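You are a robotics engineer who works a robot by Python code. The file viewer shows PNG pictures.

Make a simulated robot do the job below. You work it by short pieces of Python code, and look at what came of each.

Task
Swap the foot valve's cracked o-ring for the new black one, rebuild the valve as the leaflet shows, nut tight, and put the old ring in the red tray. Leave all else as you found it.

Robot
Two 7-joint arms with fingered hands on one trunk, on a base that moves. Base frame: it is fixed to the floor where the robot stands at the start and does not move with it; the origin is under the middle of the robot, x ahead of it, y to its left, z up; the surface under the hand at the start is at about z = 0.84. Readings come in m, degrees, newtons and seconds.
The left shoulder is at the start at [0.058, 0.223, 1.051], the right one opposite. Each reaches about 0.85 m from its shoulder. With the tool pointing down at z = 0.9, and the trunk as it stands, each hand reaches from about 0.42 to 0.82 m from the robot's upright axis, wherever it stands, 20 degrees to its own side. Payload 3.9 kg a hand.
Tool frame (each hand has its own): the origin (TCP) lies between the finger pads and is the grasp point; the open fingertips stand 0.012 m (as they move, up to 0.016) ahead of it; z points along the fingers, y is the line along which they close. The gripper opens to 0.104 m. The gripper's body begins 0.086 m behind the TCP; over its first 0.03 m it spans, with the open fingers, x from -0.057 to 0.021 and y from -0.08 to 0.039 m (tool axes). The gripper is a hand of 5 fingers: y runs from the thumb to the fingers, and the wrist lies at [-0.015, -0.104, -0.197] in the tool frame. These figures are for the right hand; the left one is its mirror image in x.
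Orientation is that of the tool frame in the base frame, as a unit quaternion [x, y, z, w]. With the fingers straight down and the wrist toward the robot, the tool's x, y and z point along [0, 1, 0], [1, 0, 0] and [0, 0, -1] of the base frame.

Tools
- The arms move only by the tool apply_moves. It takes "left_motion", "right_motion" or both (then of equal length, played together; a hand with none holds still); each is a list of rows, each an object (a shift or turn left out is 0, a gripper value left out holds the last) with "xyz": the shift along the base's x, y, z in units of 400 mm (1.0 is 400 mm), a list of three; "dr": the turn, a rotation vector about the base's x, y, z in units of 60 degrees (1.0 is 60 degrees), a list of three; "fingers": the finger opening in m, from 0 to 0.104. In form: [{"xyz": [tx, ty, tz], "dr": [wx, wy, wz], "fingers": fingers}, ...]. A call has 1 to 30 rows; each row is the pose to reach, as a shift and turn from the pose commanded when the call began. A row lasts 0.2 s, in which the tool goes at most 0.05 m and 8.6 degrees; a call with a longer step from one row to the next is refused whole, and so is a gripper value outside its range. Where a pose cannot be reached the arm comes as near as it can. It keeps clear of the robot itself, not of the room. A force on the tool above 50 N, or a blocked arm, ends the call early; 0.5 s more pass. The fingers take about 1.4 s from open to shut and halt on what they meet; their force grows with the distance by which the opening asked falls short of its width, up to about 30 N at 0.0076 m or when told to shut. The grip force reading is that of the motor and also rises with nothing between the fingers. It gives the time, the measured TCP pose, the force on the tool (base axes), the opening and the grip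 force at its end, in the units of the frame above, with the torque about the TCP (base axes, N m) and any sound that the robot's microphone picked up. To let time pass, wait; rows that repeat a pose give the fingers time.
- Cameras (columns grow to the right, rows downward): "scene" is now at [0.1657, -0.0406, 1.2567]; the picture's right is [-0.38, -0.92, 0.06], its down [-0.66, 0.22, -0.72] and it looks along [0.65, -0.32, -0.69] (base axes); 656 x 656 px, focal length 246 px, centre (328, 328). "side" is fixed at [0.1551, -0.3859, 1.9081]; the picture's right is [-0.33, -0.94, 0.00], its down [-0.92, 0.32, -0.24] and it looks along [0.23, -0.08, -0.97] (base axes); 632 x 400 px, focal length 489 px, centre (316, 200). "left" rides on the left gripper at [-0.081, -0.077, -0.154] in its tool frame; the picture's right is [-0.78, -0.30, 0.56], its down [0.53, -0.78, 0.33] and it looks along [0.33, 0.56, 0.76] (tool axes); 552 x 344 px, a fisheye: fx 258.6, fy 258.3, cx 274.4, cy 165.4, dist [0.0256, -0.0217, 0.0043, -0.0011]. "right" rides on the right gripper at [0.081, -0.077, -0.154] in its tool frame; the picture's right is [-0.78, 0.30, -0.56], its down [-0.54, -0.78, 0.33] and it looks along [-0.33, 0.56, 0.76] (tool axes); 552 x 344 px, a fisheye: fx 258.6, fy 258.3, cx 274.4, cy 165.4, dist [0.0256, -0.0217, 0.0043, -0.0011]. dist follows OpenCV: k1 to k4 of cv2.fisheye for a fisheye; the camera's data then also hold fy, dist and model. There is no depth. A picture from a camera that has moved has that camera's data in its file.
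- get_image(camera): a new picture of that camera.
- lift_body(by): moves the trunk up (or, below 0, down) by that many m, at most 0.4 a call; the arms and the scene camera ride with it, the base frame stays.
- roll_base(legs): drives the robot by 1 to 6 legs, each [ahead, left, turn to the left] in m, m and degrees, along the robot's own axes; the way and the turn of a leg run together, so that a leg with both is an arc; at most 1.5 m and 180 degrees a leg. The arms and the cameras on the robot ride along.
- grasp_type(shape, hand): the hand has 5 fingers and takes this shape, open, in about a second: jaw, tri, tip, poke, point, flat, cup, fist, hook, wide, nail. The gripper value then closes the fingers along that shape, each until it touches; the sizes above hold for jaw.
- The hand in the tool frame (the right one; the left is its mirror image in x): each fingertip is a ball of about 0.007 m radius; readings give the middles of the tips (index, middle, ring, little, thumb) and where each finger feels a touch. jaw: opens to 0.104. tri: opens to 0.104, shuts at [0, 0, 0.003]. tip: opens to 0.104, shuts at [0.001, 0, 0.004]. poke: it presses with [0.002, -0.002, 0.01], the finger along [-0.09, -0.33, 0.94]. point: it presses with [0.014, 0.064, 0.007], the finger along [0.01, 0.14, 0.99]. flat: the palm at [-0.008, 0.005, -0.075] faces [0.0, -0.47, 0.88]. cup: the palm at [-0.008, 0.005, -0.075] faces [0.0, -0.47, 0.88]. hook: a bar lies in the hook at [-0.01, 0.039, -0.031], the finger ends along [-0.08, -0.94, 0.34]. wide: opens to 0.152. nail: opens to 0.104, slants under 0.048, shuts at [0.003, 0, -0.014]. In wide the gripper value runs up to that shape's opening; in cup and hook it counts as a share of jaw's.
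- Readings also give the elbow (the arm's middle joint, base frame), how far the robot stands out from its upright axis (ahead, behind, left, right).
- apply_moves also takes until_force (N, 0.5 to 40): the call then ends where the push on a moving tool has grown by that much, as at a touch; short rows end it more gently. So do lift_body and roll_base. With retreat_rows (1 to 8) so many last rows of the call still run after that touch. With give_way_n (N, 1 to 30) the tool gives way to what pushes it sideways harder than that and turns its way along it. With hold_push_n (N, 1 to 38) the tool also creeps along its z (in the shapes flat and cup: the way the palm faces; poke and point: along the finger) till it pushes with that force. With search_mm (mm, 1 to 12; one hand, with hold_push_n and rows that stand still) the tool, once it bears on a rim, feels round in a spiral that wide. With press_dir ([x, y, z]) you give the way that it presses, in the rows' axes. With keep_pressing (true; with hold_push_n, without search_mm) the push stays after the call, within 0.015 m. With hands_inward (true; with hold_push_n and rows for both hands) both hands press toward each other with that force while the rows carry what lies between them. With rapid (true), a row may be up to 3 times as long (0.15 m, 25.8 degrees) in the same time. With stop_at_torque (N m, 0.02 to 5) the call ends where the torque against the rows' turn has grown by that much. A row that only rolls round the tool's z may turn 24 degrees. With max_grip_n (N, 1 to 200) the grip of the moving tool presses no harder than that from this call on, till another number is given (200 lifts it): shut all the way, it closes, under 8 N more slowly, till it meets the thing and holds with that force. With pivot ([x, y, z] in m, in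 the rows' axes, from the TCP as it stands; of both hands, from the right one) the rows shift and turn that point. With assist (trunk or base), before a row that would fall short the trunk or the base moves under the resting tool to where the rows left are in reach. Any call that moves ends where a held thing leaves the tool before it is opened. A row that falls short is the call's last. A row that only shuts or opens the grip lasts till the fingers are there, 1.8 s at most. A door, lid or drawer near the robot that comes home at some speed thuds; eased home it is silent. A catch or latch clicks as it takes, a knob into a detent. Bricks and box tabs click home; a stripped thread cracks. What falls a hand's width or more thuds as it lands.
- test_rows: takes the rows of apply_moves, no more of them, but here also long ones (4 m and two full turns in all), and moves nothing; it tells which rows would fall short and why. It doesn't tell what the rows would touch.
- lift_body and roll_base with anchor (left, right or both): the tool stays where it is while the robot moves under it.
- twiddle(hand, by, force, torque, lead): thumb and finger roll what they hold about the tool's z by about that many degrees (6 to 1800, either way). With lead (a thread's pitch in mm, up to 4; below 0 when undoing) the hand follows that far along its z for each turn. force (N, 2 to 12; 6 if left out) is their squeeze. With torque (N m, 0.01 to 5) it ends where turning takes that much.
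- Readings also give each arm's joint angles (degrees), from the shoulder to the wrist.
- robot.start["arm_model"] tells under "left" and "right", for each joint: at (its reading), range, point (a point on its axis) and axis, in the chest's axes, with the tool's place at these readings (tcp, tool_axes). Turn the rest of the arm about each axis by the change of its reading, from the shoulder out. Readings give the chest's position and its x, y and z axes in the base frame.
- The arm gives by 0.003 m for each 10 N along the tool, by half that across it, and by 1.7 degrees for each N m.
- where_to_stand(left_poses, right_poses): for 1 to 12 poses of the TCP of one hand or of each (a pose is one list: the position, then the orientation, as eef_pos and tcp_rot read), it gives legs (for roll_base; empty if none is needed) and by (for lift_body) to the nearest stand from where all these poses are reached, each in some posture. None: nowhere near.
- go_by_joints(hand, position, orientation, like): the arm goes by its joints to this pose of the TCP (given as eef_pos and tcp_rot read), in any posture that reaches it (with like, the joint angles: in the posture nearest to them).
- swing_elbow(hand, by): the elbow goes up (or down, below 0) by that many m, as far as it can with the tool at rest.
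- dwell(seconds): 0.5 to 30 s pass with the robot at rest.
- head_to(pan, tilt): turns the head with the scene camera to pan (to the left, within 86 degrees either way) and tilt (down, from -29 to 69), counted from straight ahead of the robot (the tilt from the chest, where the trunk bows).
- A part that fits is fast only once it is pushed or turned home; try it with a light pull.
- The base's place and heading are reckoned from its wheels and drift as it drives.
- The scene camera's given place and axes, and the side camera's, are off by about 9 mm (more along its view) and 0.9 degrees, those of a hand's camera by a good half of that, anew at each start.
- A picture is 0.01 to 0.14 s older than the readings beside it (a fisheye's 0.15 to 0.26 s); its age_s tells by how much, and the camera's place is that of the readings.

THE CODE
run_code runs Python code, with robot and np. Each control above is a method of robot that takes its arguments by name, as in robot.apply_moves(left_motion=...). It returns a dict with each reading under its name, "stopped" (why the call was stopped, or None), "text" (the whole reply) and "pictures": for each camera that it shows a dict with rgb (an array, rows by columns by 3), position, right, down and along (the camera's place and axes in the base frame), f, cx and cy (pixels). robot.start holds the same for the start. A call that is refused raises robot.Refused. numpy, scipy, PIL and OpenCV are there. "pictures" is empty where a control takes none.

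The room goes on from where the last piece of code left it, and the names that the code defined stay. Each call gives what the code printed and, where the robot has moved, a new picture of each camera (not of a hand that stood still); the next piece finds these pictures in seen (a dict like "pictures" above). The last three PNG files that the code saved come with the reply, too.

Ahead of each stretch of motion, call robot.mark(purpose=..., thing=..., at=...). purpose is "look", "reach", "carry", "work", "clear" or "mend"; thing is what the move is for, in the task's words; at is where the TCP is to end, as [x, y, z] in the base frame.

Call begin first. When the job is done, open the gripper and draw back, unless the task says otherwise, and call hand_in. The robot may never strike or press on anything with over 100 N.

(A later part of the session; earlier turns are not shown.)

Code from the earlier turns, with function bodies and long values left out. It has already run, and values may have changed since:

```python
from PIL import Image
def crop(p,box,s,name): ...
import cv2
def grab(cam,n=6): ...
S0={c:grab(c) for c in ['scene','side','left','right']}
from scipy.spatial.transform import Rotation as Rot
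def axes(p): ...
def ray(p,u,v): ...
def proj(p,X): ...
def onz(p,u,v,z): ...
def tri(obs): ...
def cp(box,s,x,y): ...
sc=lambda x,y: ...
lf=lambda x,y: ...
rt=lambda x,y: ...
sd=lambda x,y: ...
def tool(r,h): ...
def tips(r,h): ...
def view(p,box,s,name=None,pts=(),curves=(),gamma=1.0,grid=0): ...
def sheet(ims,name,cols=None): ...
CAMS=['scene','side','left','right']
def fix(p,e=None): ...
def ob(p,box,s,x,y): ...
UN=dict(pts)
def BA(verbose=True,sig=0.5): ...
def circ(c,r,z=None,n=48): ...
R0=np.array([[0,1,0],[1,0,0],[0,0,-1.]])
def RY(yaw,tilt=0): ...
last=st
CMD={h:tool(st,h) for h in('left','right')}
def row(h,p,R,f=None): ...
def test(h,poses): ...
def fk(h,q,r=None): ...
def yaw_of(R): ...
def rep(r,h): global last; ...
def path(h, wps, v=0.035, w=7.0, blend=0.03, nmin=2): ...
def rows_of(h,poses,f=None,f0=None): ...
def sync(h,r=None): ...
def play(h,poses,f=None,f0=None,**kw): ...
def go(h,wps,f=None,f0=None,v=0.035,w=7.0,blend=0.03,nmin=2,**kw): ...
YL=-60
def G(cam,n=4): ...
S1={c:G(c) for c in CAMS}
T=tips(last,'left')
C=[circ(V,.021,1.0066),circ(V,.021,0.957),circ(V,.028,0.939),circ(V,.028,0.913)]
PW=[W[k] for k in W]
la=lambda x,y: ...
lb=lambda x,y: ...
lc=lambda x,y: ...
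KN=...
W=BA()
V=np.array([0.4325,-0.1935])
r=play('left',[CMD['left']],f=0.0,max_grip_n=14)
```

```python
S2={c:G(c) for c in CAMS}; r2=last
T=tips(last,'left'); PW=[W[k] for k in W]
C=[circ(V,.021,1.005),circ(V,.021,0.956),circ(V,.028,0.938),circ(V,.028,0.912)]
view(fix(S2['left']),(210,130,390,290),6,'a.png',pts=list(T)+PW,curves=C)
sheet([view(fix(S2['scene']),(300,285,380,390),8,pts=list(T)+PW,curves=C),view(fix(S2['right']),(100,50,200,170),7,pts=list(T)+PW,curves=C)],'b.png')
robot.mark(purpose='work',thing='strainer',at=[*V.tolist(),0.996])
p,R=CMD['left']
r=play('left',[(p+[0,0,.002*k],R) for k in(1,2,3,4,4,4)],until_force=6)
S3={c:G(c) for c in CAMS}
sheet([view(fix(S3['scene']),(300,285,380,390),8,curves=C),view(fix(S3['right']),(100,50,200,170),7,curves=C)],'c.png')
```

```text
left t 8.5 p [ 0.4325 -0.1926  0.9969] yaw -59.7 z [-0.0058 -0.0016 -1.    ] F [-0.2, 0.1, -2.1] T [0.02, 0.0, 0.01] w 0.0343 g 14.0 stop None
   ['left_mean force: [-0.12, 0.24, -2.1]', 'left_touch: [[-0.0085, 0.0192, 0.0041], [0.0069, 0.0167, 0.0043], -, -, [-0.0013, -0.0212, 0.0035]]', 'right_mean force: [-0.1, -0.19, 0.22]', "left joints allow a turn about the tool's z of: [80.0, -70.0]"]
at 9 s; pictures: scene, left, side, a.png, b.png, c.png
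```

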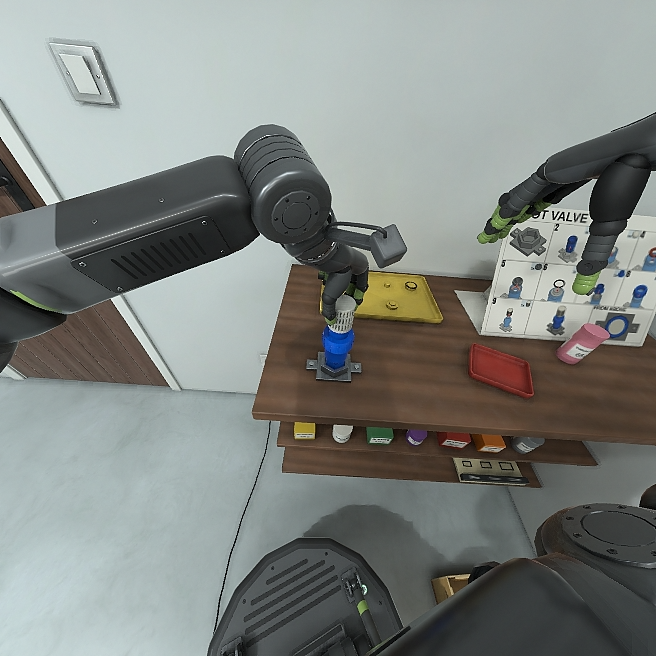

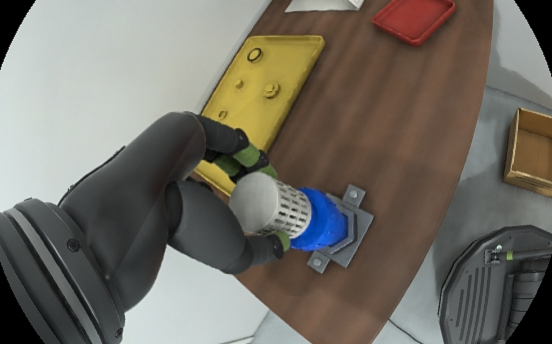

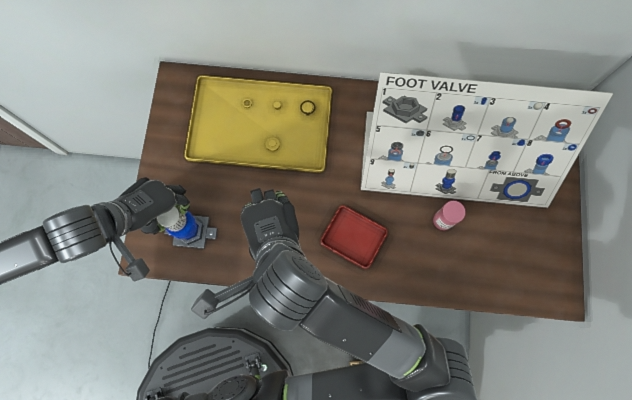

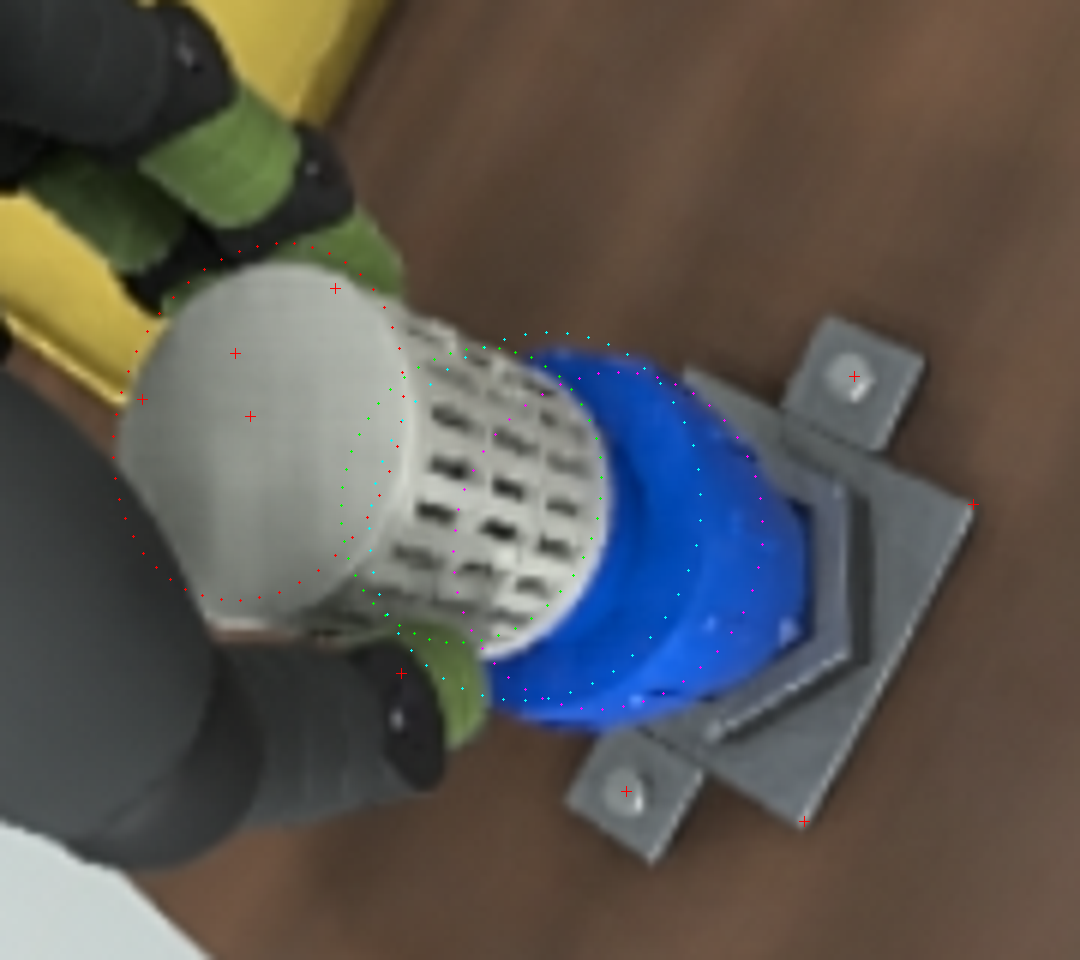

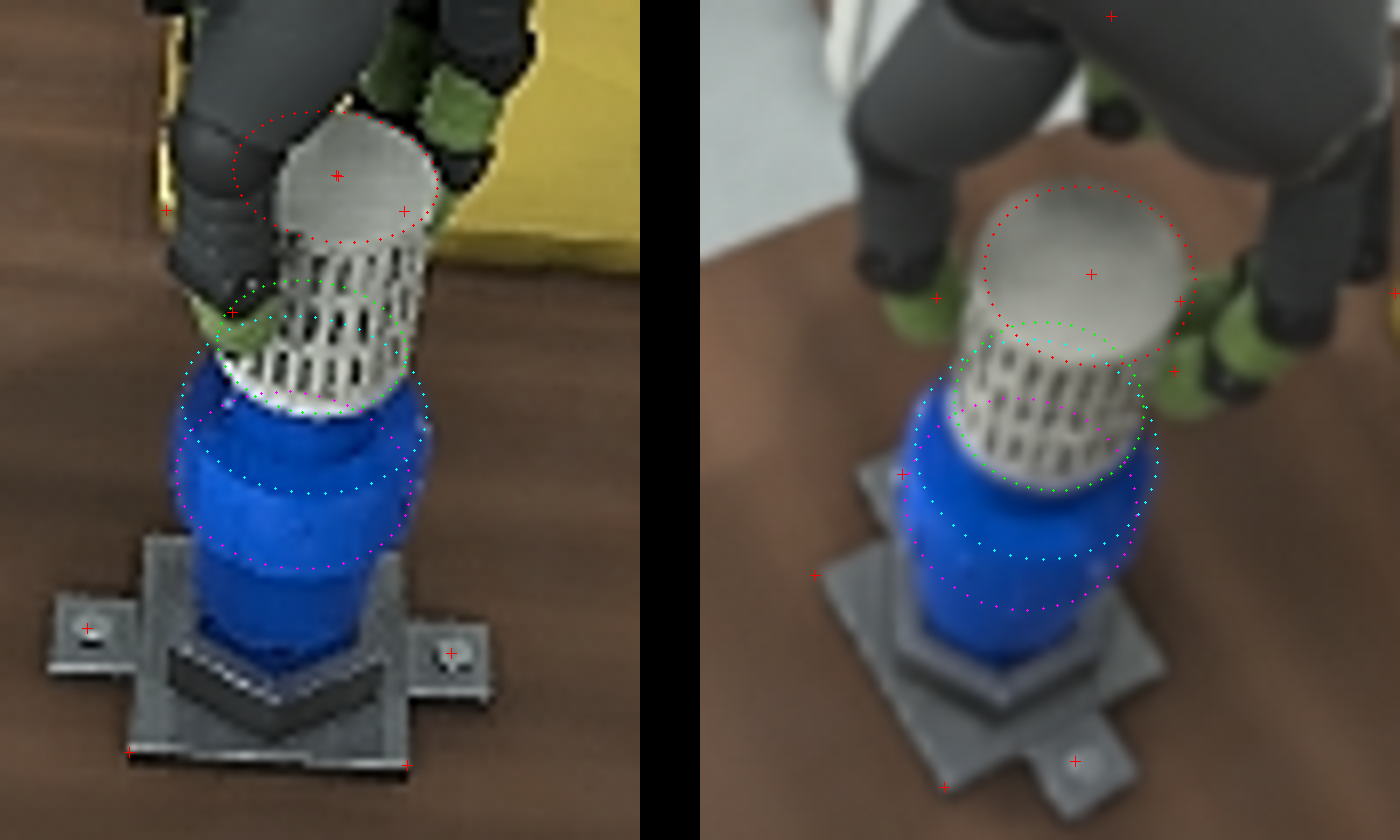

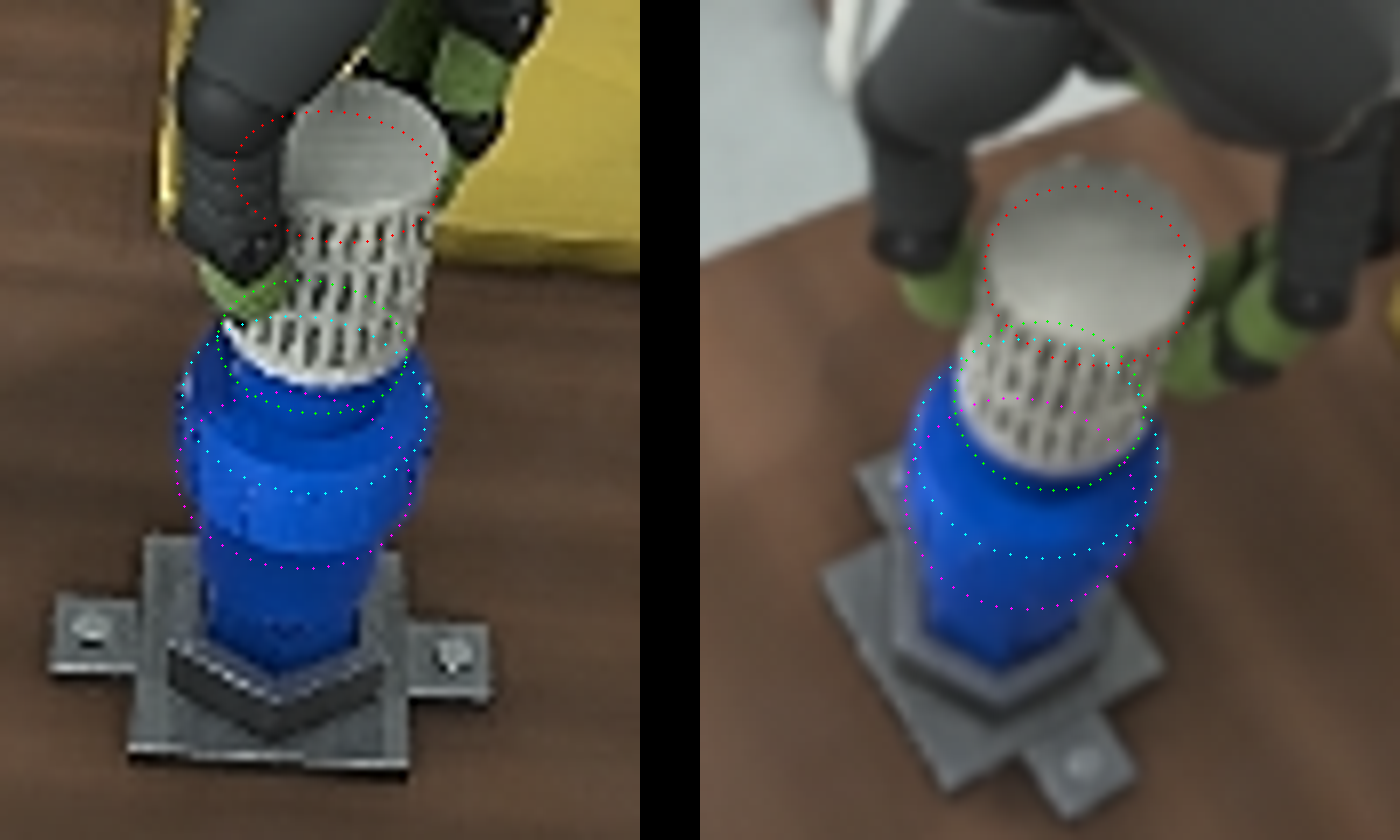

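```python
def about(p,R,c_tool,deg,dz=0):
    c=p+R@np.array(c_tool); Q=Rot.from_euler('z',deg,degrees=True).as_matrix()
    return c+Q@(p-c)+[0,0,dz],Q@R
robot.mark(purpose='work',thing='strainer',at=[*V.tolist(),0.988])
p,R=CMD['left']
r=play('left',[(p+[0,0,-.002*k],R) for k in(1,2.5,3.5,4)])
p,R=CMD['left']
r=play('left',[about(p,R,[0,-.002,0],a) for a in (2,5,8,11,14,17,20,23,26,29)],stop_at_torque=0.35)
print(r['left_touch'])
S4={c:G(c) for c in CAMS}
sheet([view(fix(S2['left']),(220,150,390,290),5),view(fix(S4['left']),(220,150,390,290),5)],'a.png')
sheet([view(fix(S2['scene']),(300,285,380,390),8,curves=C),view(fix(S4['scene']),(300,285,380,390),8,curves=C)],'b.png')
```

```text
left t 9.7 p [ 0.4325 -0.1929  0.9881] yaw -59.6 z [-0.0058 -0.0016 -1.    ] F [-0.5, 0.3, -2.0] T [0.0, -0.02, 0.01] w 0.0343 g 14.1 stop None
   ['left_touch: [[-0.008, 0.0188, 0.0036], [0.0074, 0.0177, 0.0034], -, -, [-0.0002, -0.0209, 0.0019]]', "left joints allow a turn about the tool's z of: [80.0, -80.0]"]
left t 12.8 p [ 0.4331 -0.192   0.9875] yaw -31.2 z [ 0.0008  0.0027 -1.    ] F [0.1, -0.3, -2.6] T [0.02, 0.05, -0.12] w 0.034 g 14.1 stop None
   ['left_touch: [[-0.0073, 0.0184, 0.0033], [0.0069, 0.0179, 0.0037], -, -, [-0.0011, -0.0219, 0.0034]]', "left joints allow a turn about the tool's z of: [110.0, -40.0]"]
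[[-0.0073, 0.0184, 0.0033], [0.0069, 0.0179, 0.0037], None, None, [-0.0011, -0.0219, 0.0034]]
at 13 s; pictures: scene, left, side, a.png, b.png
```

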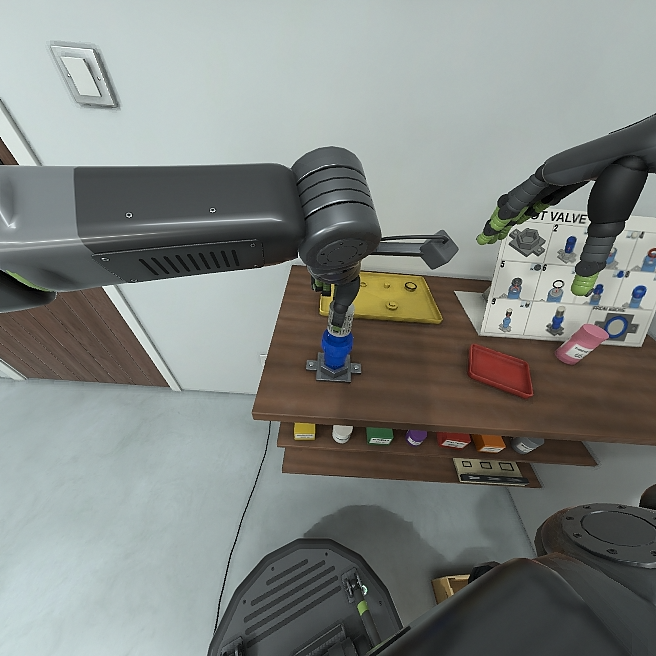

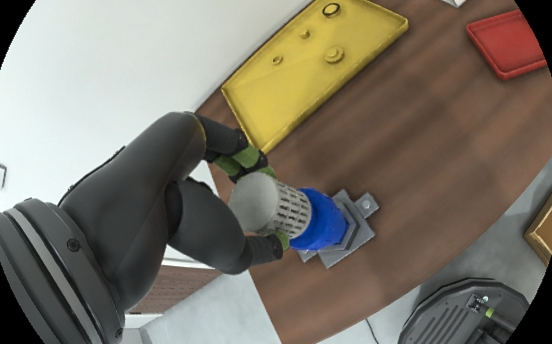

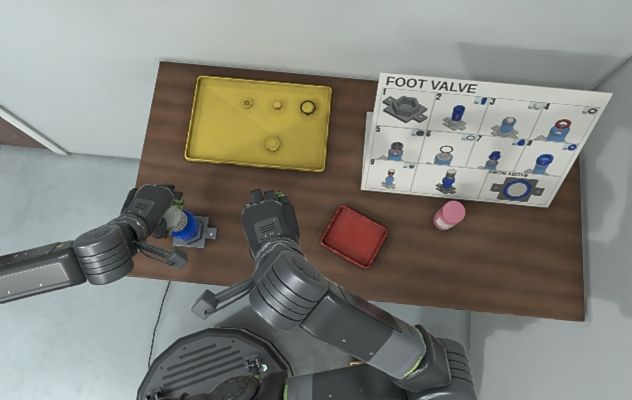

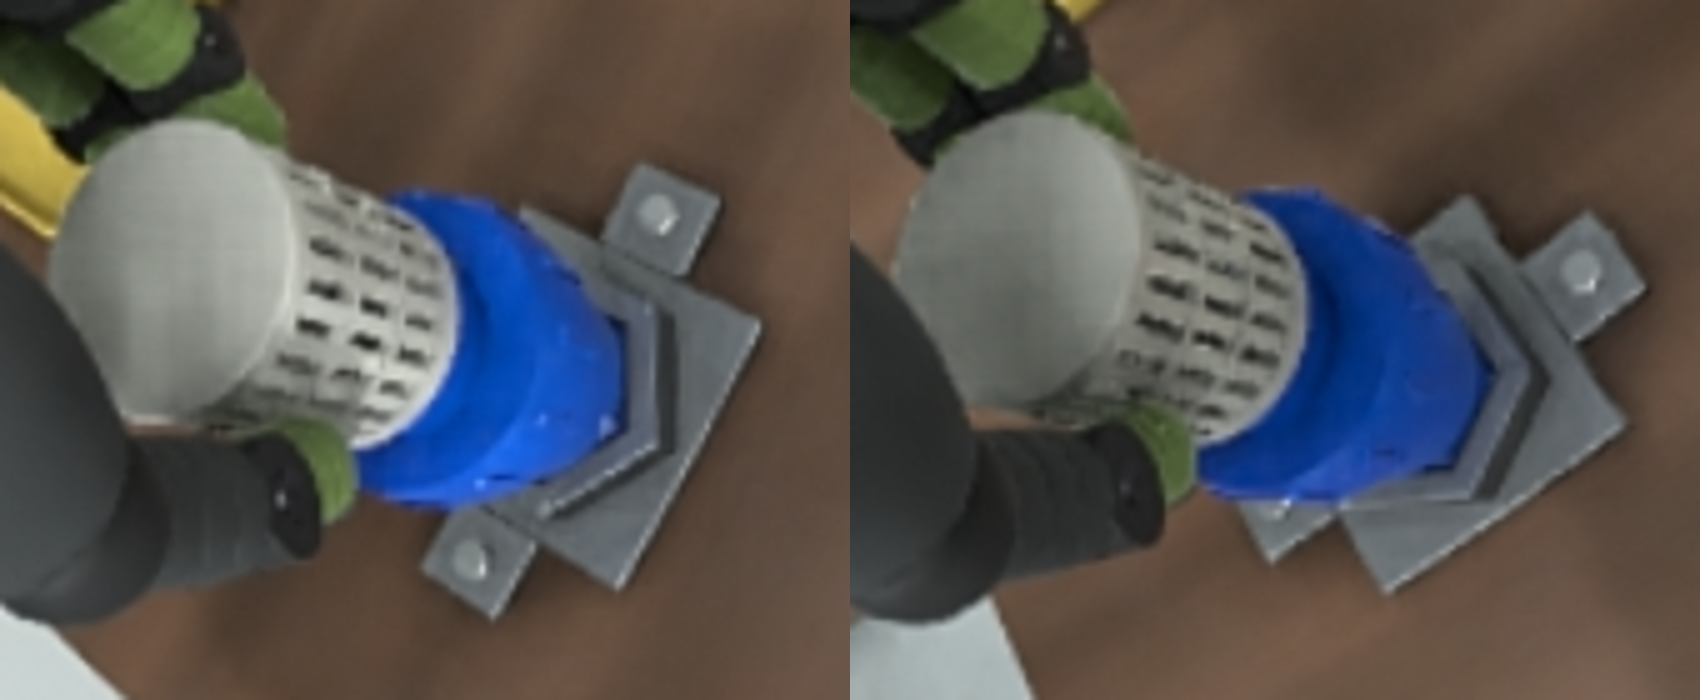

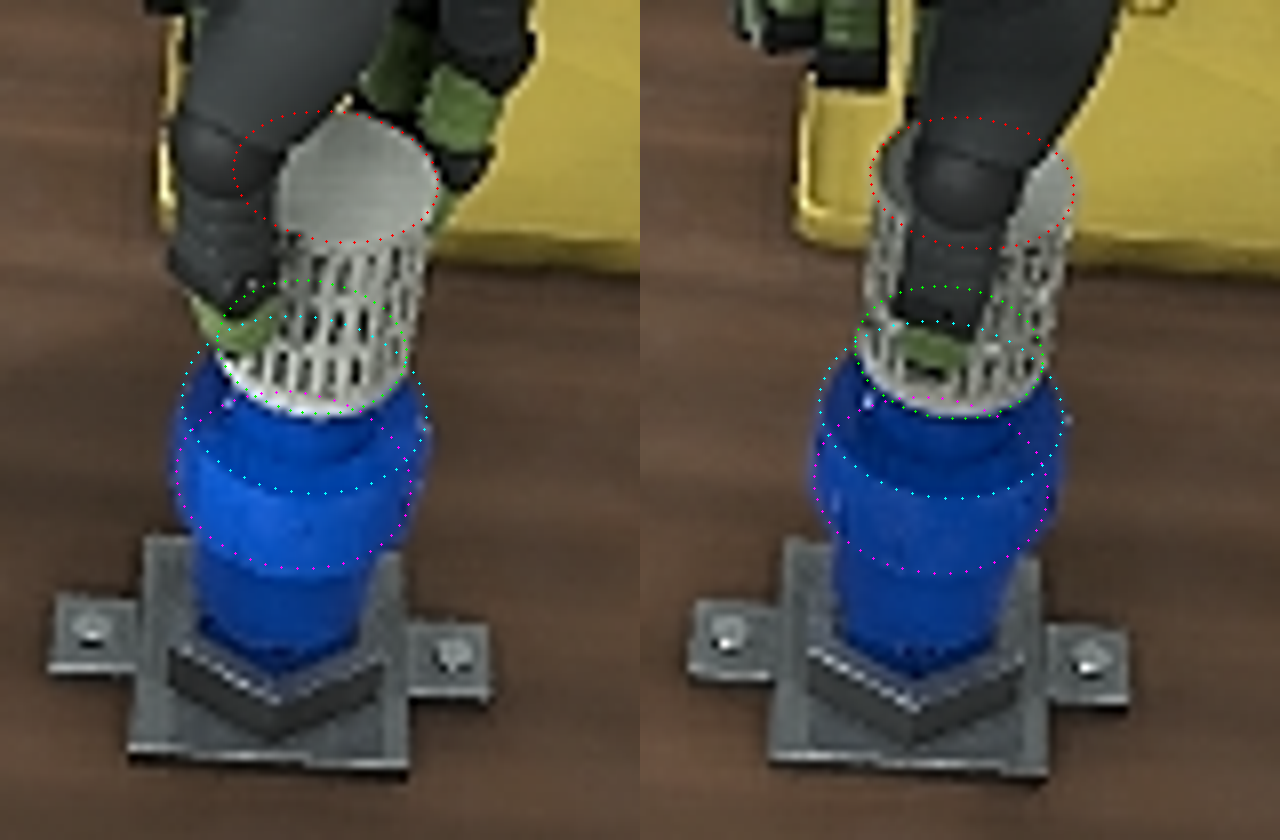

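```python
sdv=grab('side',16)
def up(p,box,s,sharp=1.0):
    a=p['rgb'][box[1]:box[3],box[0]:box[2]].astype(np.float32)
    a=cv2.resize(a,None,fx=s,fy=s,interpolation=cv2.INTER_LANCZOS4)
    a=a+sharp*(a-cv2.GaussianBlur(a,(0,0),s*0.9))
    return Image.fromarray((255*(np.clip(a,0,255)/255)**0.7).astype(np.uint8))
sheet([up(sdv,(475,132,535,175),14),up(sdv,(520,135,585,182),13),up(sdv,(375,160,425,195),16),up(sdv,(440,90,500,135),14)],'a.png',2)
scv=grab('scene',10)
sheet([up(scv,(575,265,625,312),14),up(scv,(610,265,656,315),14),up(scv,(490,300,540,340),14),up(scv,(550,220,600,270),14)],'b.png',2)
```

```text
at 13 s; pictures: a.png, b.png
```

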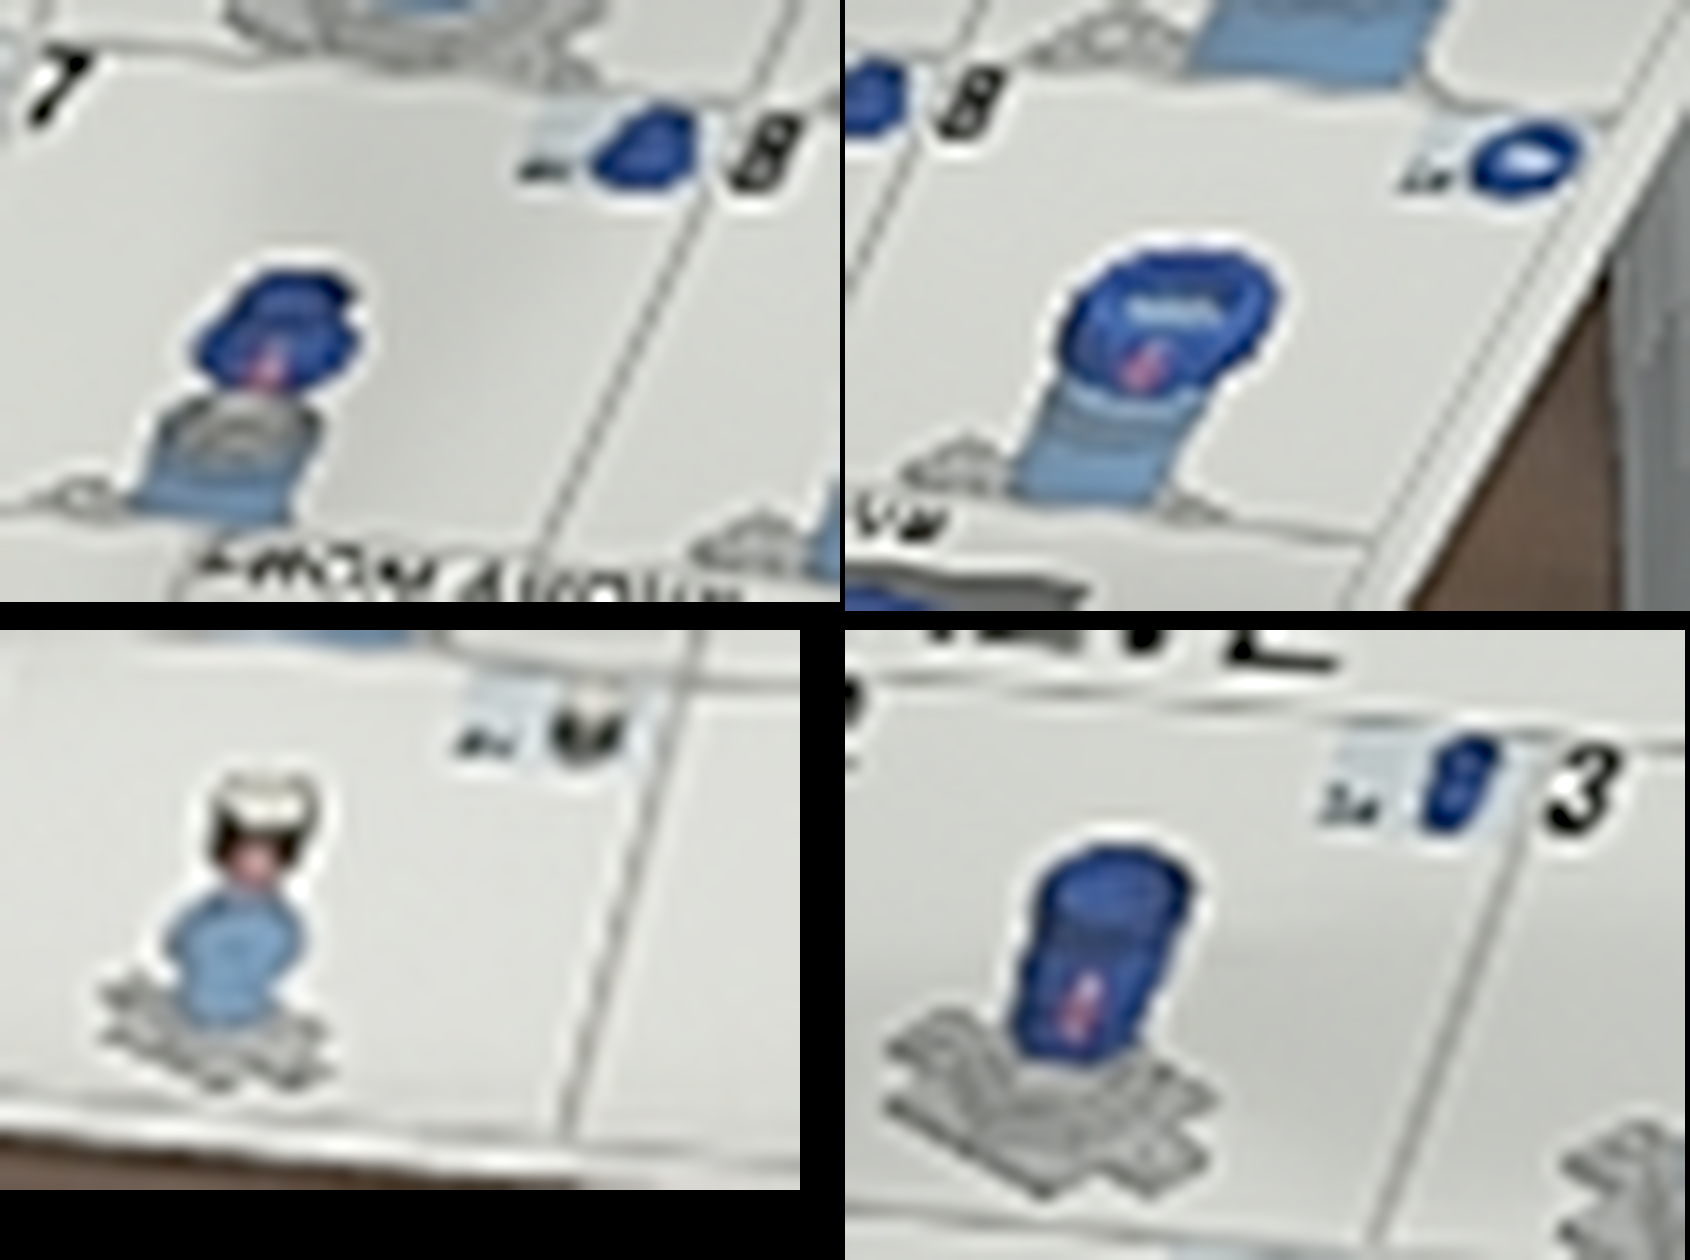

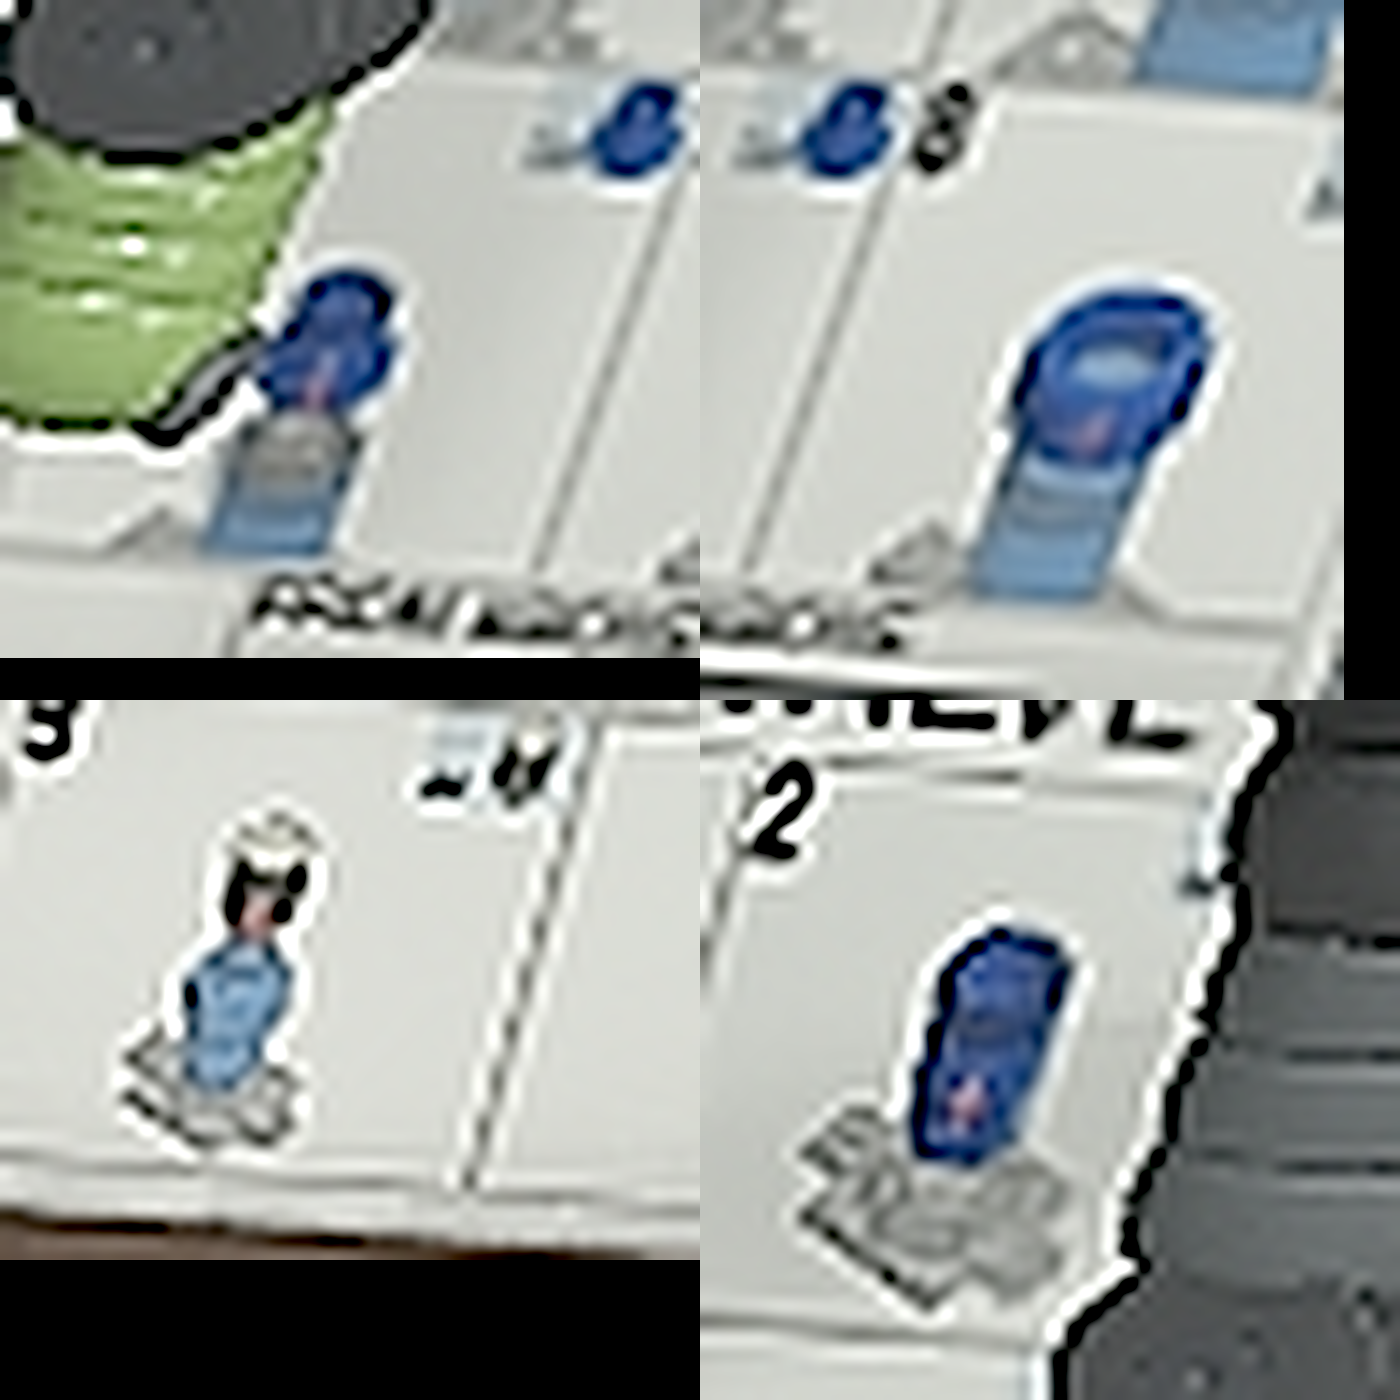

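```python
r=robot.get_image(camera='left'); print([k for k in r.keys()])
p,R=CMD['left']
r=play('left',[about(p,R,[0,-.002,0],a) for a in (3,8,14,20,26,30,30,30)],stop_at_torque=0.35)
S5={c:G(c) for c in CAMS}
sheet([view(fix(S2['left']),(250,170,370,270),7),view(fix(S5['left']),(250,170,370,270),7)],'a.png')
```

```text
['stopped', 'text', 'taken', 'pictures']
left t 14.8 p [ 0.4342 -0.1909  0.9894] yaw -1.0 z [ 0.0014 -0.0043 -1.    ] F [-1.5, 0.5, -1.9] T [-0.02, 0.1, -0.19] w 0.0339 g 14.1 stop None
   ['left_mean force: [-1.42, 0.51, -2.72]', 'left_touch: [[-0.0068, 0.0181, 0.0031], [0.0065, 0.0166, 0.0028], -, -, [-0.0031, -0.0222, 0.0024]]', 'right_mean force: [0.02, 0.0, 0.58]', "left joints allow a turn about the tool's z of: [140.0, -10.0]"]
at 15 s; pictures: scene, left, side, a.png
```

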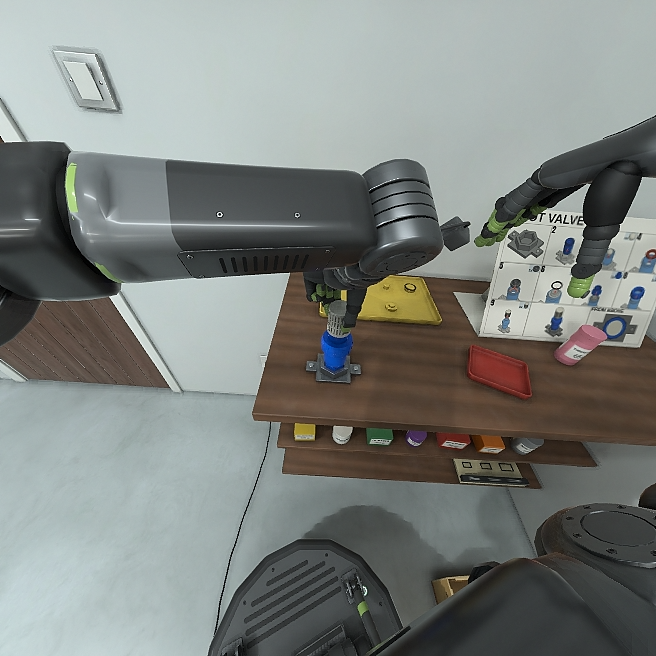

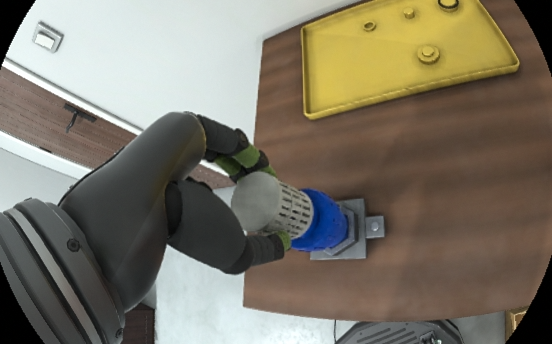

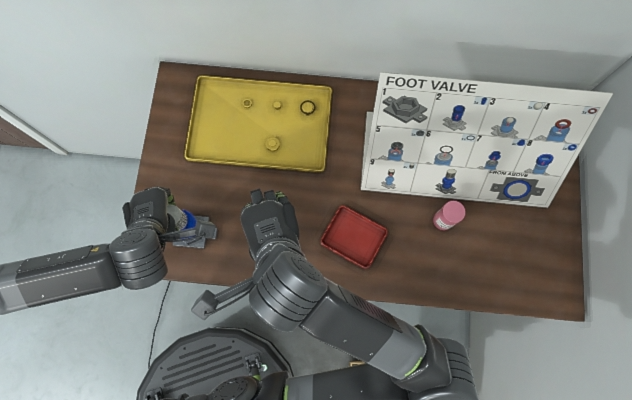

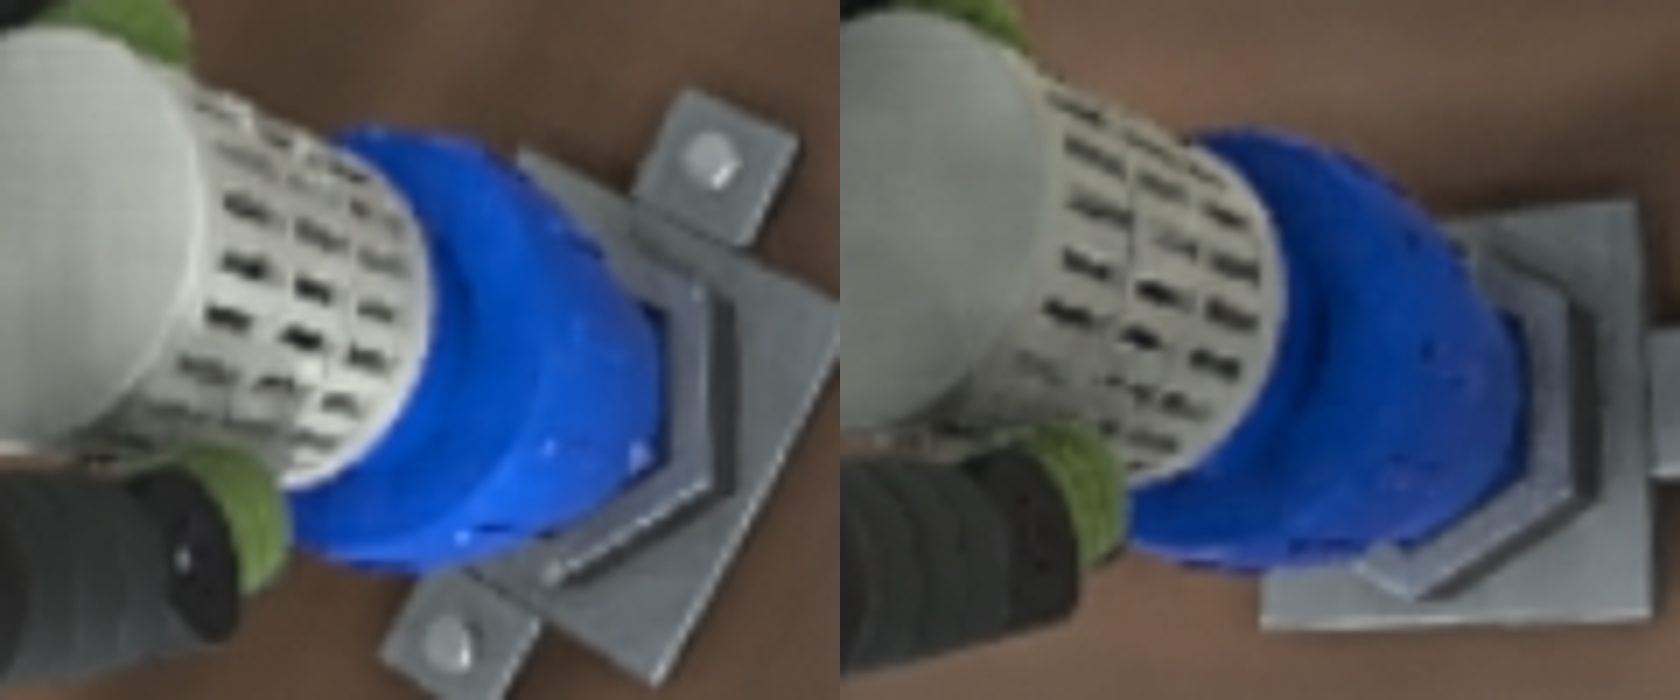

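```python
def enh(p,box,s,lo=None,hi=None,ch=2):
    a=p['rgb'][box[1]:box[3],box[0]:box[2],ch].astype(np.float32)
    a=cv2.resize(a,None,fx=s,fy=s,interpolation=cv2.INTER_CUBIC)
    lo=np.percentile(a,lo or 35); hi=np.percentile(a,hi or 97)
    return Image.fromarray((255*np.clip((a-lo)/(hi-lo),0,1)).astype(np.uint8)).convert('RGB')
sheet([enh(S['scene'],(318,318,360,372),12,45,90) for S in(S0,S4,S5)],'a.png')
sheet([enh(S['left'],(285,180,355,260),8,35,97) for S in(S2,S4,S5)],'b.png')
for S in (S0,S2,S4,S5):
    a=S['scene']['rgb'].astype(int)
    print([int(v) for v in a[333:362,337:340,2].mean(1)]); print([int(v) for v in a[333:340,337:340,0].mean(1)])
```

```text
[144, 117, 188, 213, 172, 135, 162, 165, 162, 157, 154, 172, 177, 179, 181, 202, 197, 198, 188, 182, 182, 184, 182, 178, 174, 163, 162, 164, 163]
[148, 122, 189, 191, 98, 7, 6]
[125, 160, 190, 237, 124, 152, 162, 166, 160, 155, 156, 163, 166, 166, 179, 189, 188, 183, 175, 180, 183, 181, 177, 173, 146, 126, 130, 131, 132]
[129, 164, 189, 205, 32, 14, 7]
[125, 118, 139, 172, 81, 120, 124, 122, 118, 110, 110, 116, 122, 123, 142, 147, 145, 146, 143, 146, 146, 145, 143, 142, 132, 127, 131, 133, 132]
[132, 127, 143, 145, 8, 15, 9]
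[82, 91, 113, 129, 150, 70, 101, 102, 103, 98, 92, 96, 105, 108, 108, 140, 143, 145, 146, 145, 146, 144, 146, 143, 142, 150, 151, 154, 154]
[85, 94, 116, 123, 119, 4, 12]
at 15 s; pictures: a.png, b.png
```

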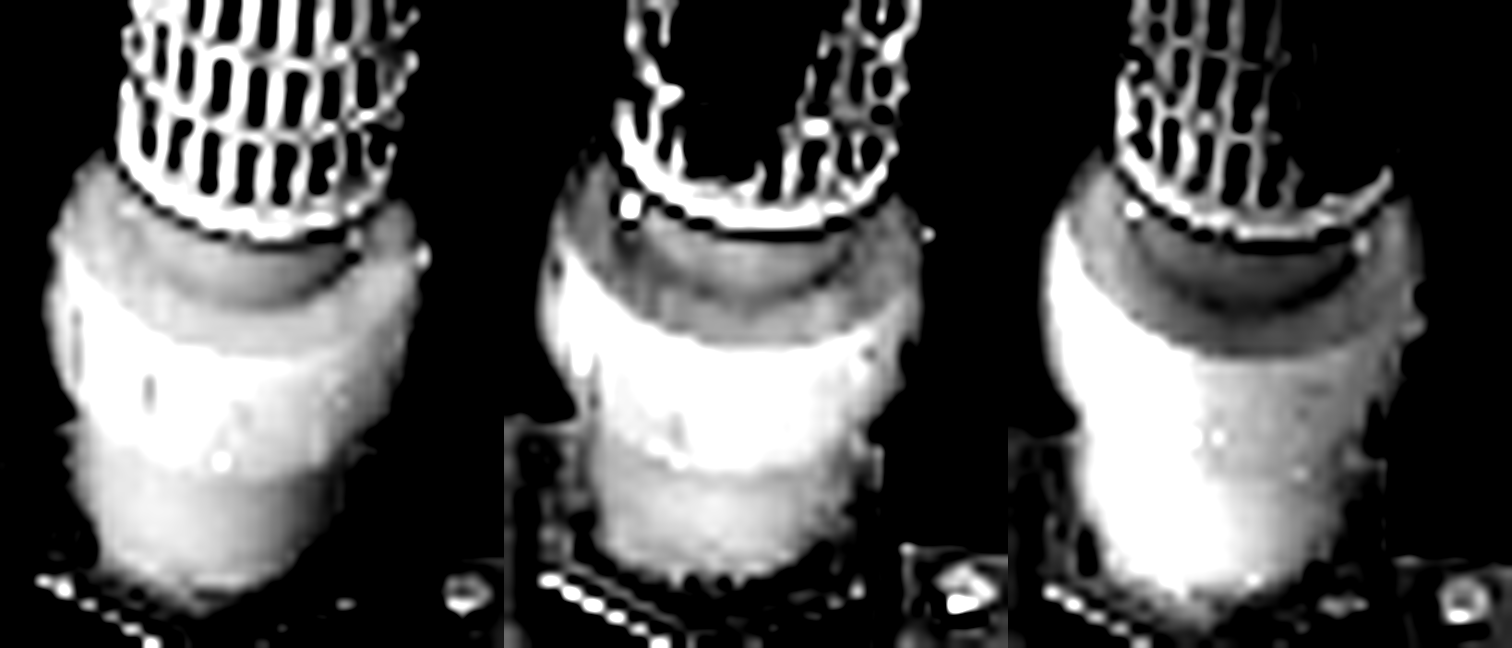

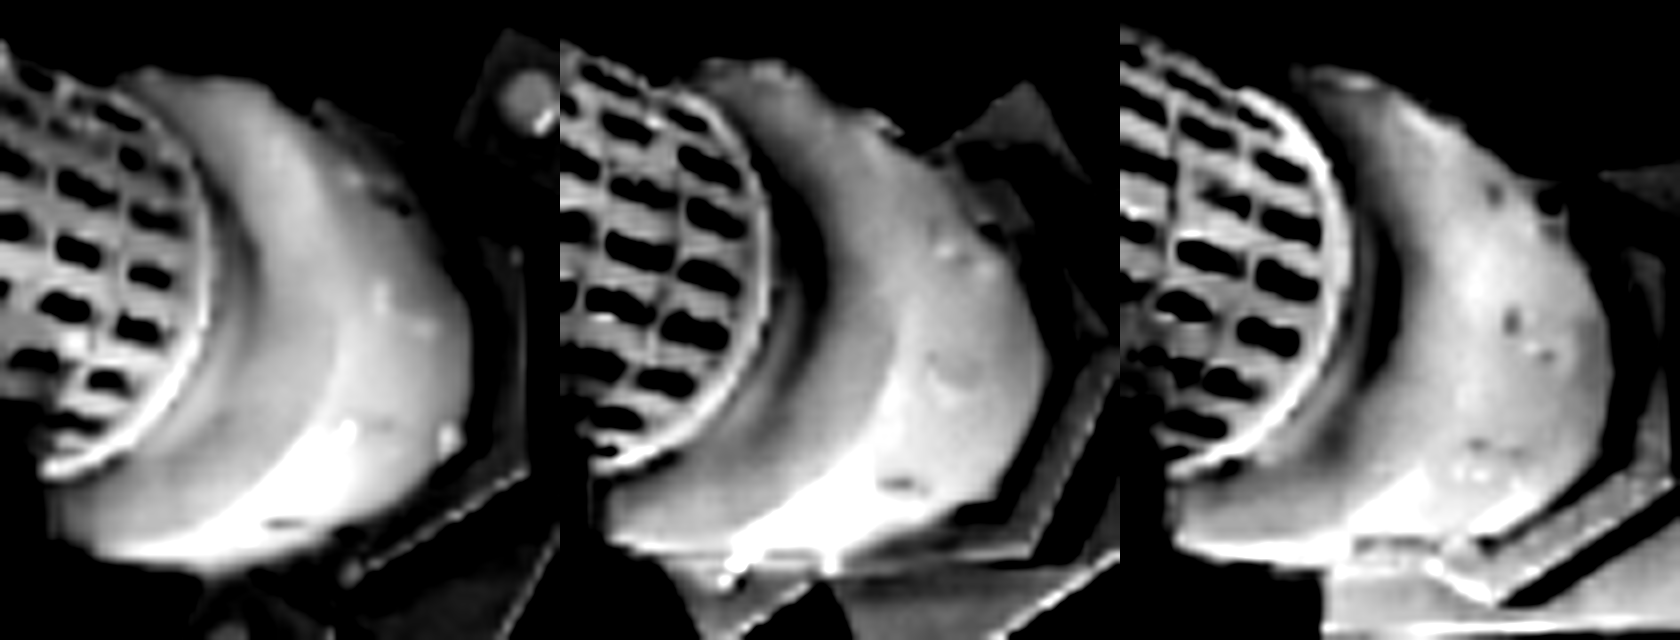

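```python
def RS(yaw,roll): return Rot.from_euler('z',yaw,degrees=True).as_matrix()@Rot.from_euler('x',roll,degrees=True).as_matrix()@R0
for yaw in(-30,-15,0,15):
  for roll in(50,62,75):
    R=RS(yaw,roll); g=np.array([*V,.925]); pre=g-0.06*R[:,2]
    ps=path('right',[([0.36,-0.33,1.02],RS(yaw/2,roll*.6)),(pre,R),(g,R)])
    print(yaw,roll,len(ps),test('right',ps).split('\n')[0])
```

```text
-30 50 14 right hand would fall short: row 10, 11, 12, 13, 14 (row 10: joint 4 at its end (1 is at the shoulder); short by 0.026 m and 5.0 degrees; the last pose is in reach with the trunk moved by 0.05 m; with assist the robot looks for a place from which the rows are in reach)
-30 62 16 right hand would fall short: row 11, 12, 13, 14, 15, 16 (row 11: joint 4 at its end (1 is at the shoulder); short by 0.011 m and 3.0 degrees; the last pose is in reach with the trunk moved by 0.05 m; with assist the robot looks for a place from which the rows are in reach)
-30 75 18 right hand would fall short: row 13, 14, 15, 16, 17, 18 (row 13: joint 4 at its end (1 is at the shoulder); short by 0.008 m and 2.0 degrees; the last pose is in reach with the trunk moved by 0.05 m; with assist the robot looks for a place from which the rows are in reach)
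-15 50 13 every row is in reach
-15 62 15 every row is in reach
-15 75 17 every row is in reach
0 50 13 every row is in reach
0 62 14 every row is in reach
0 75 17 every row is in reach
15 50 14 every row is in reach
15 62 15 every row is in reach
15 75 17 every row is in reach
at 15 s; pictures: scene, side
```

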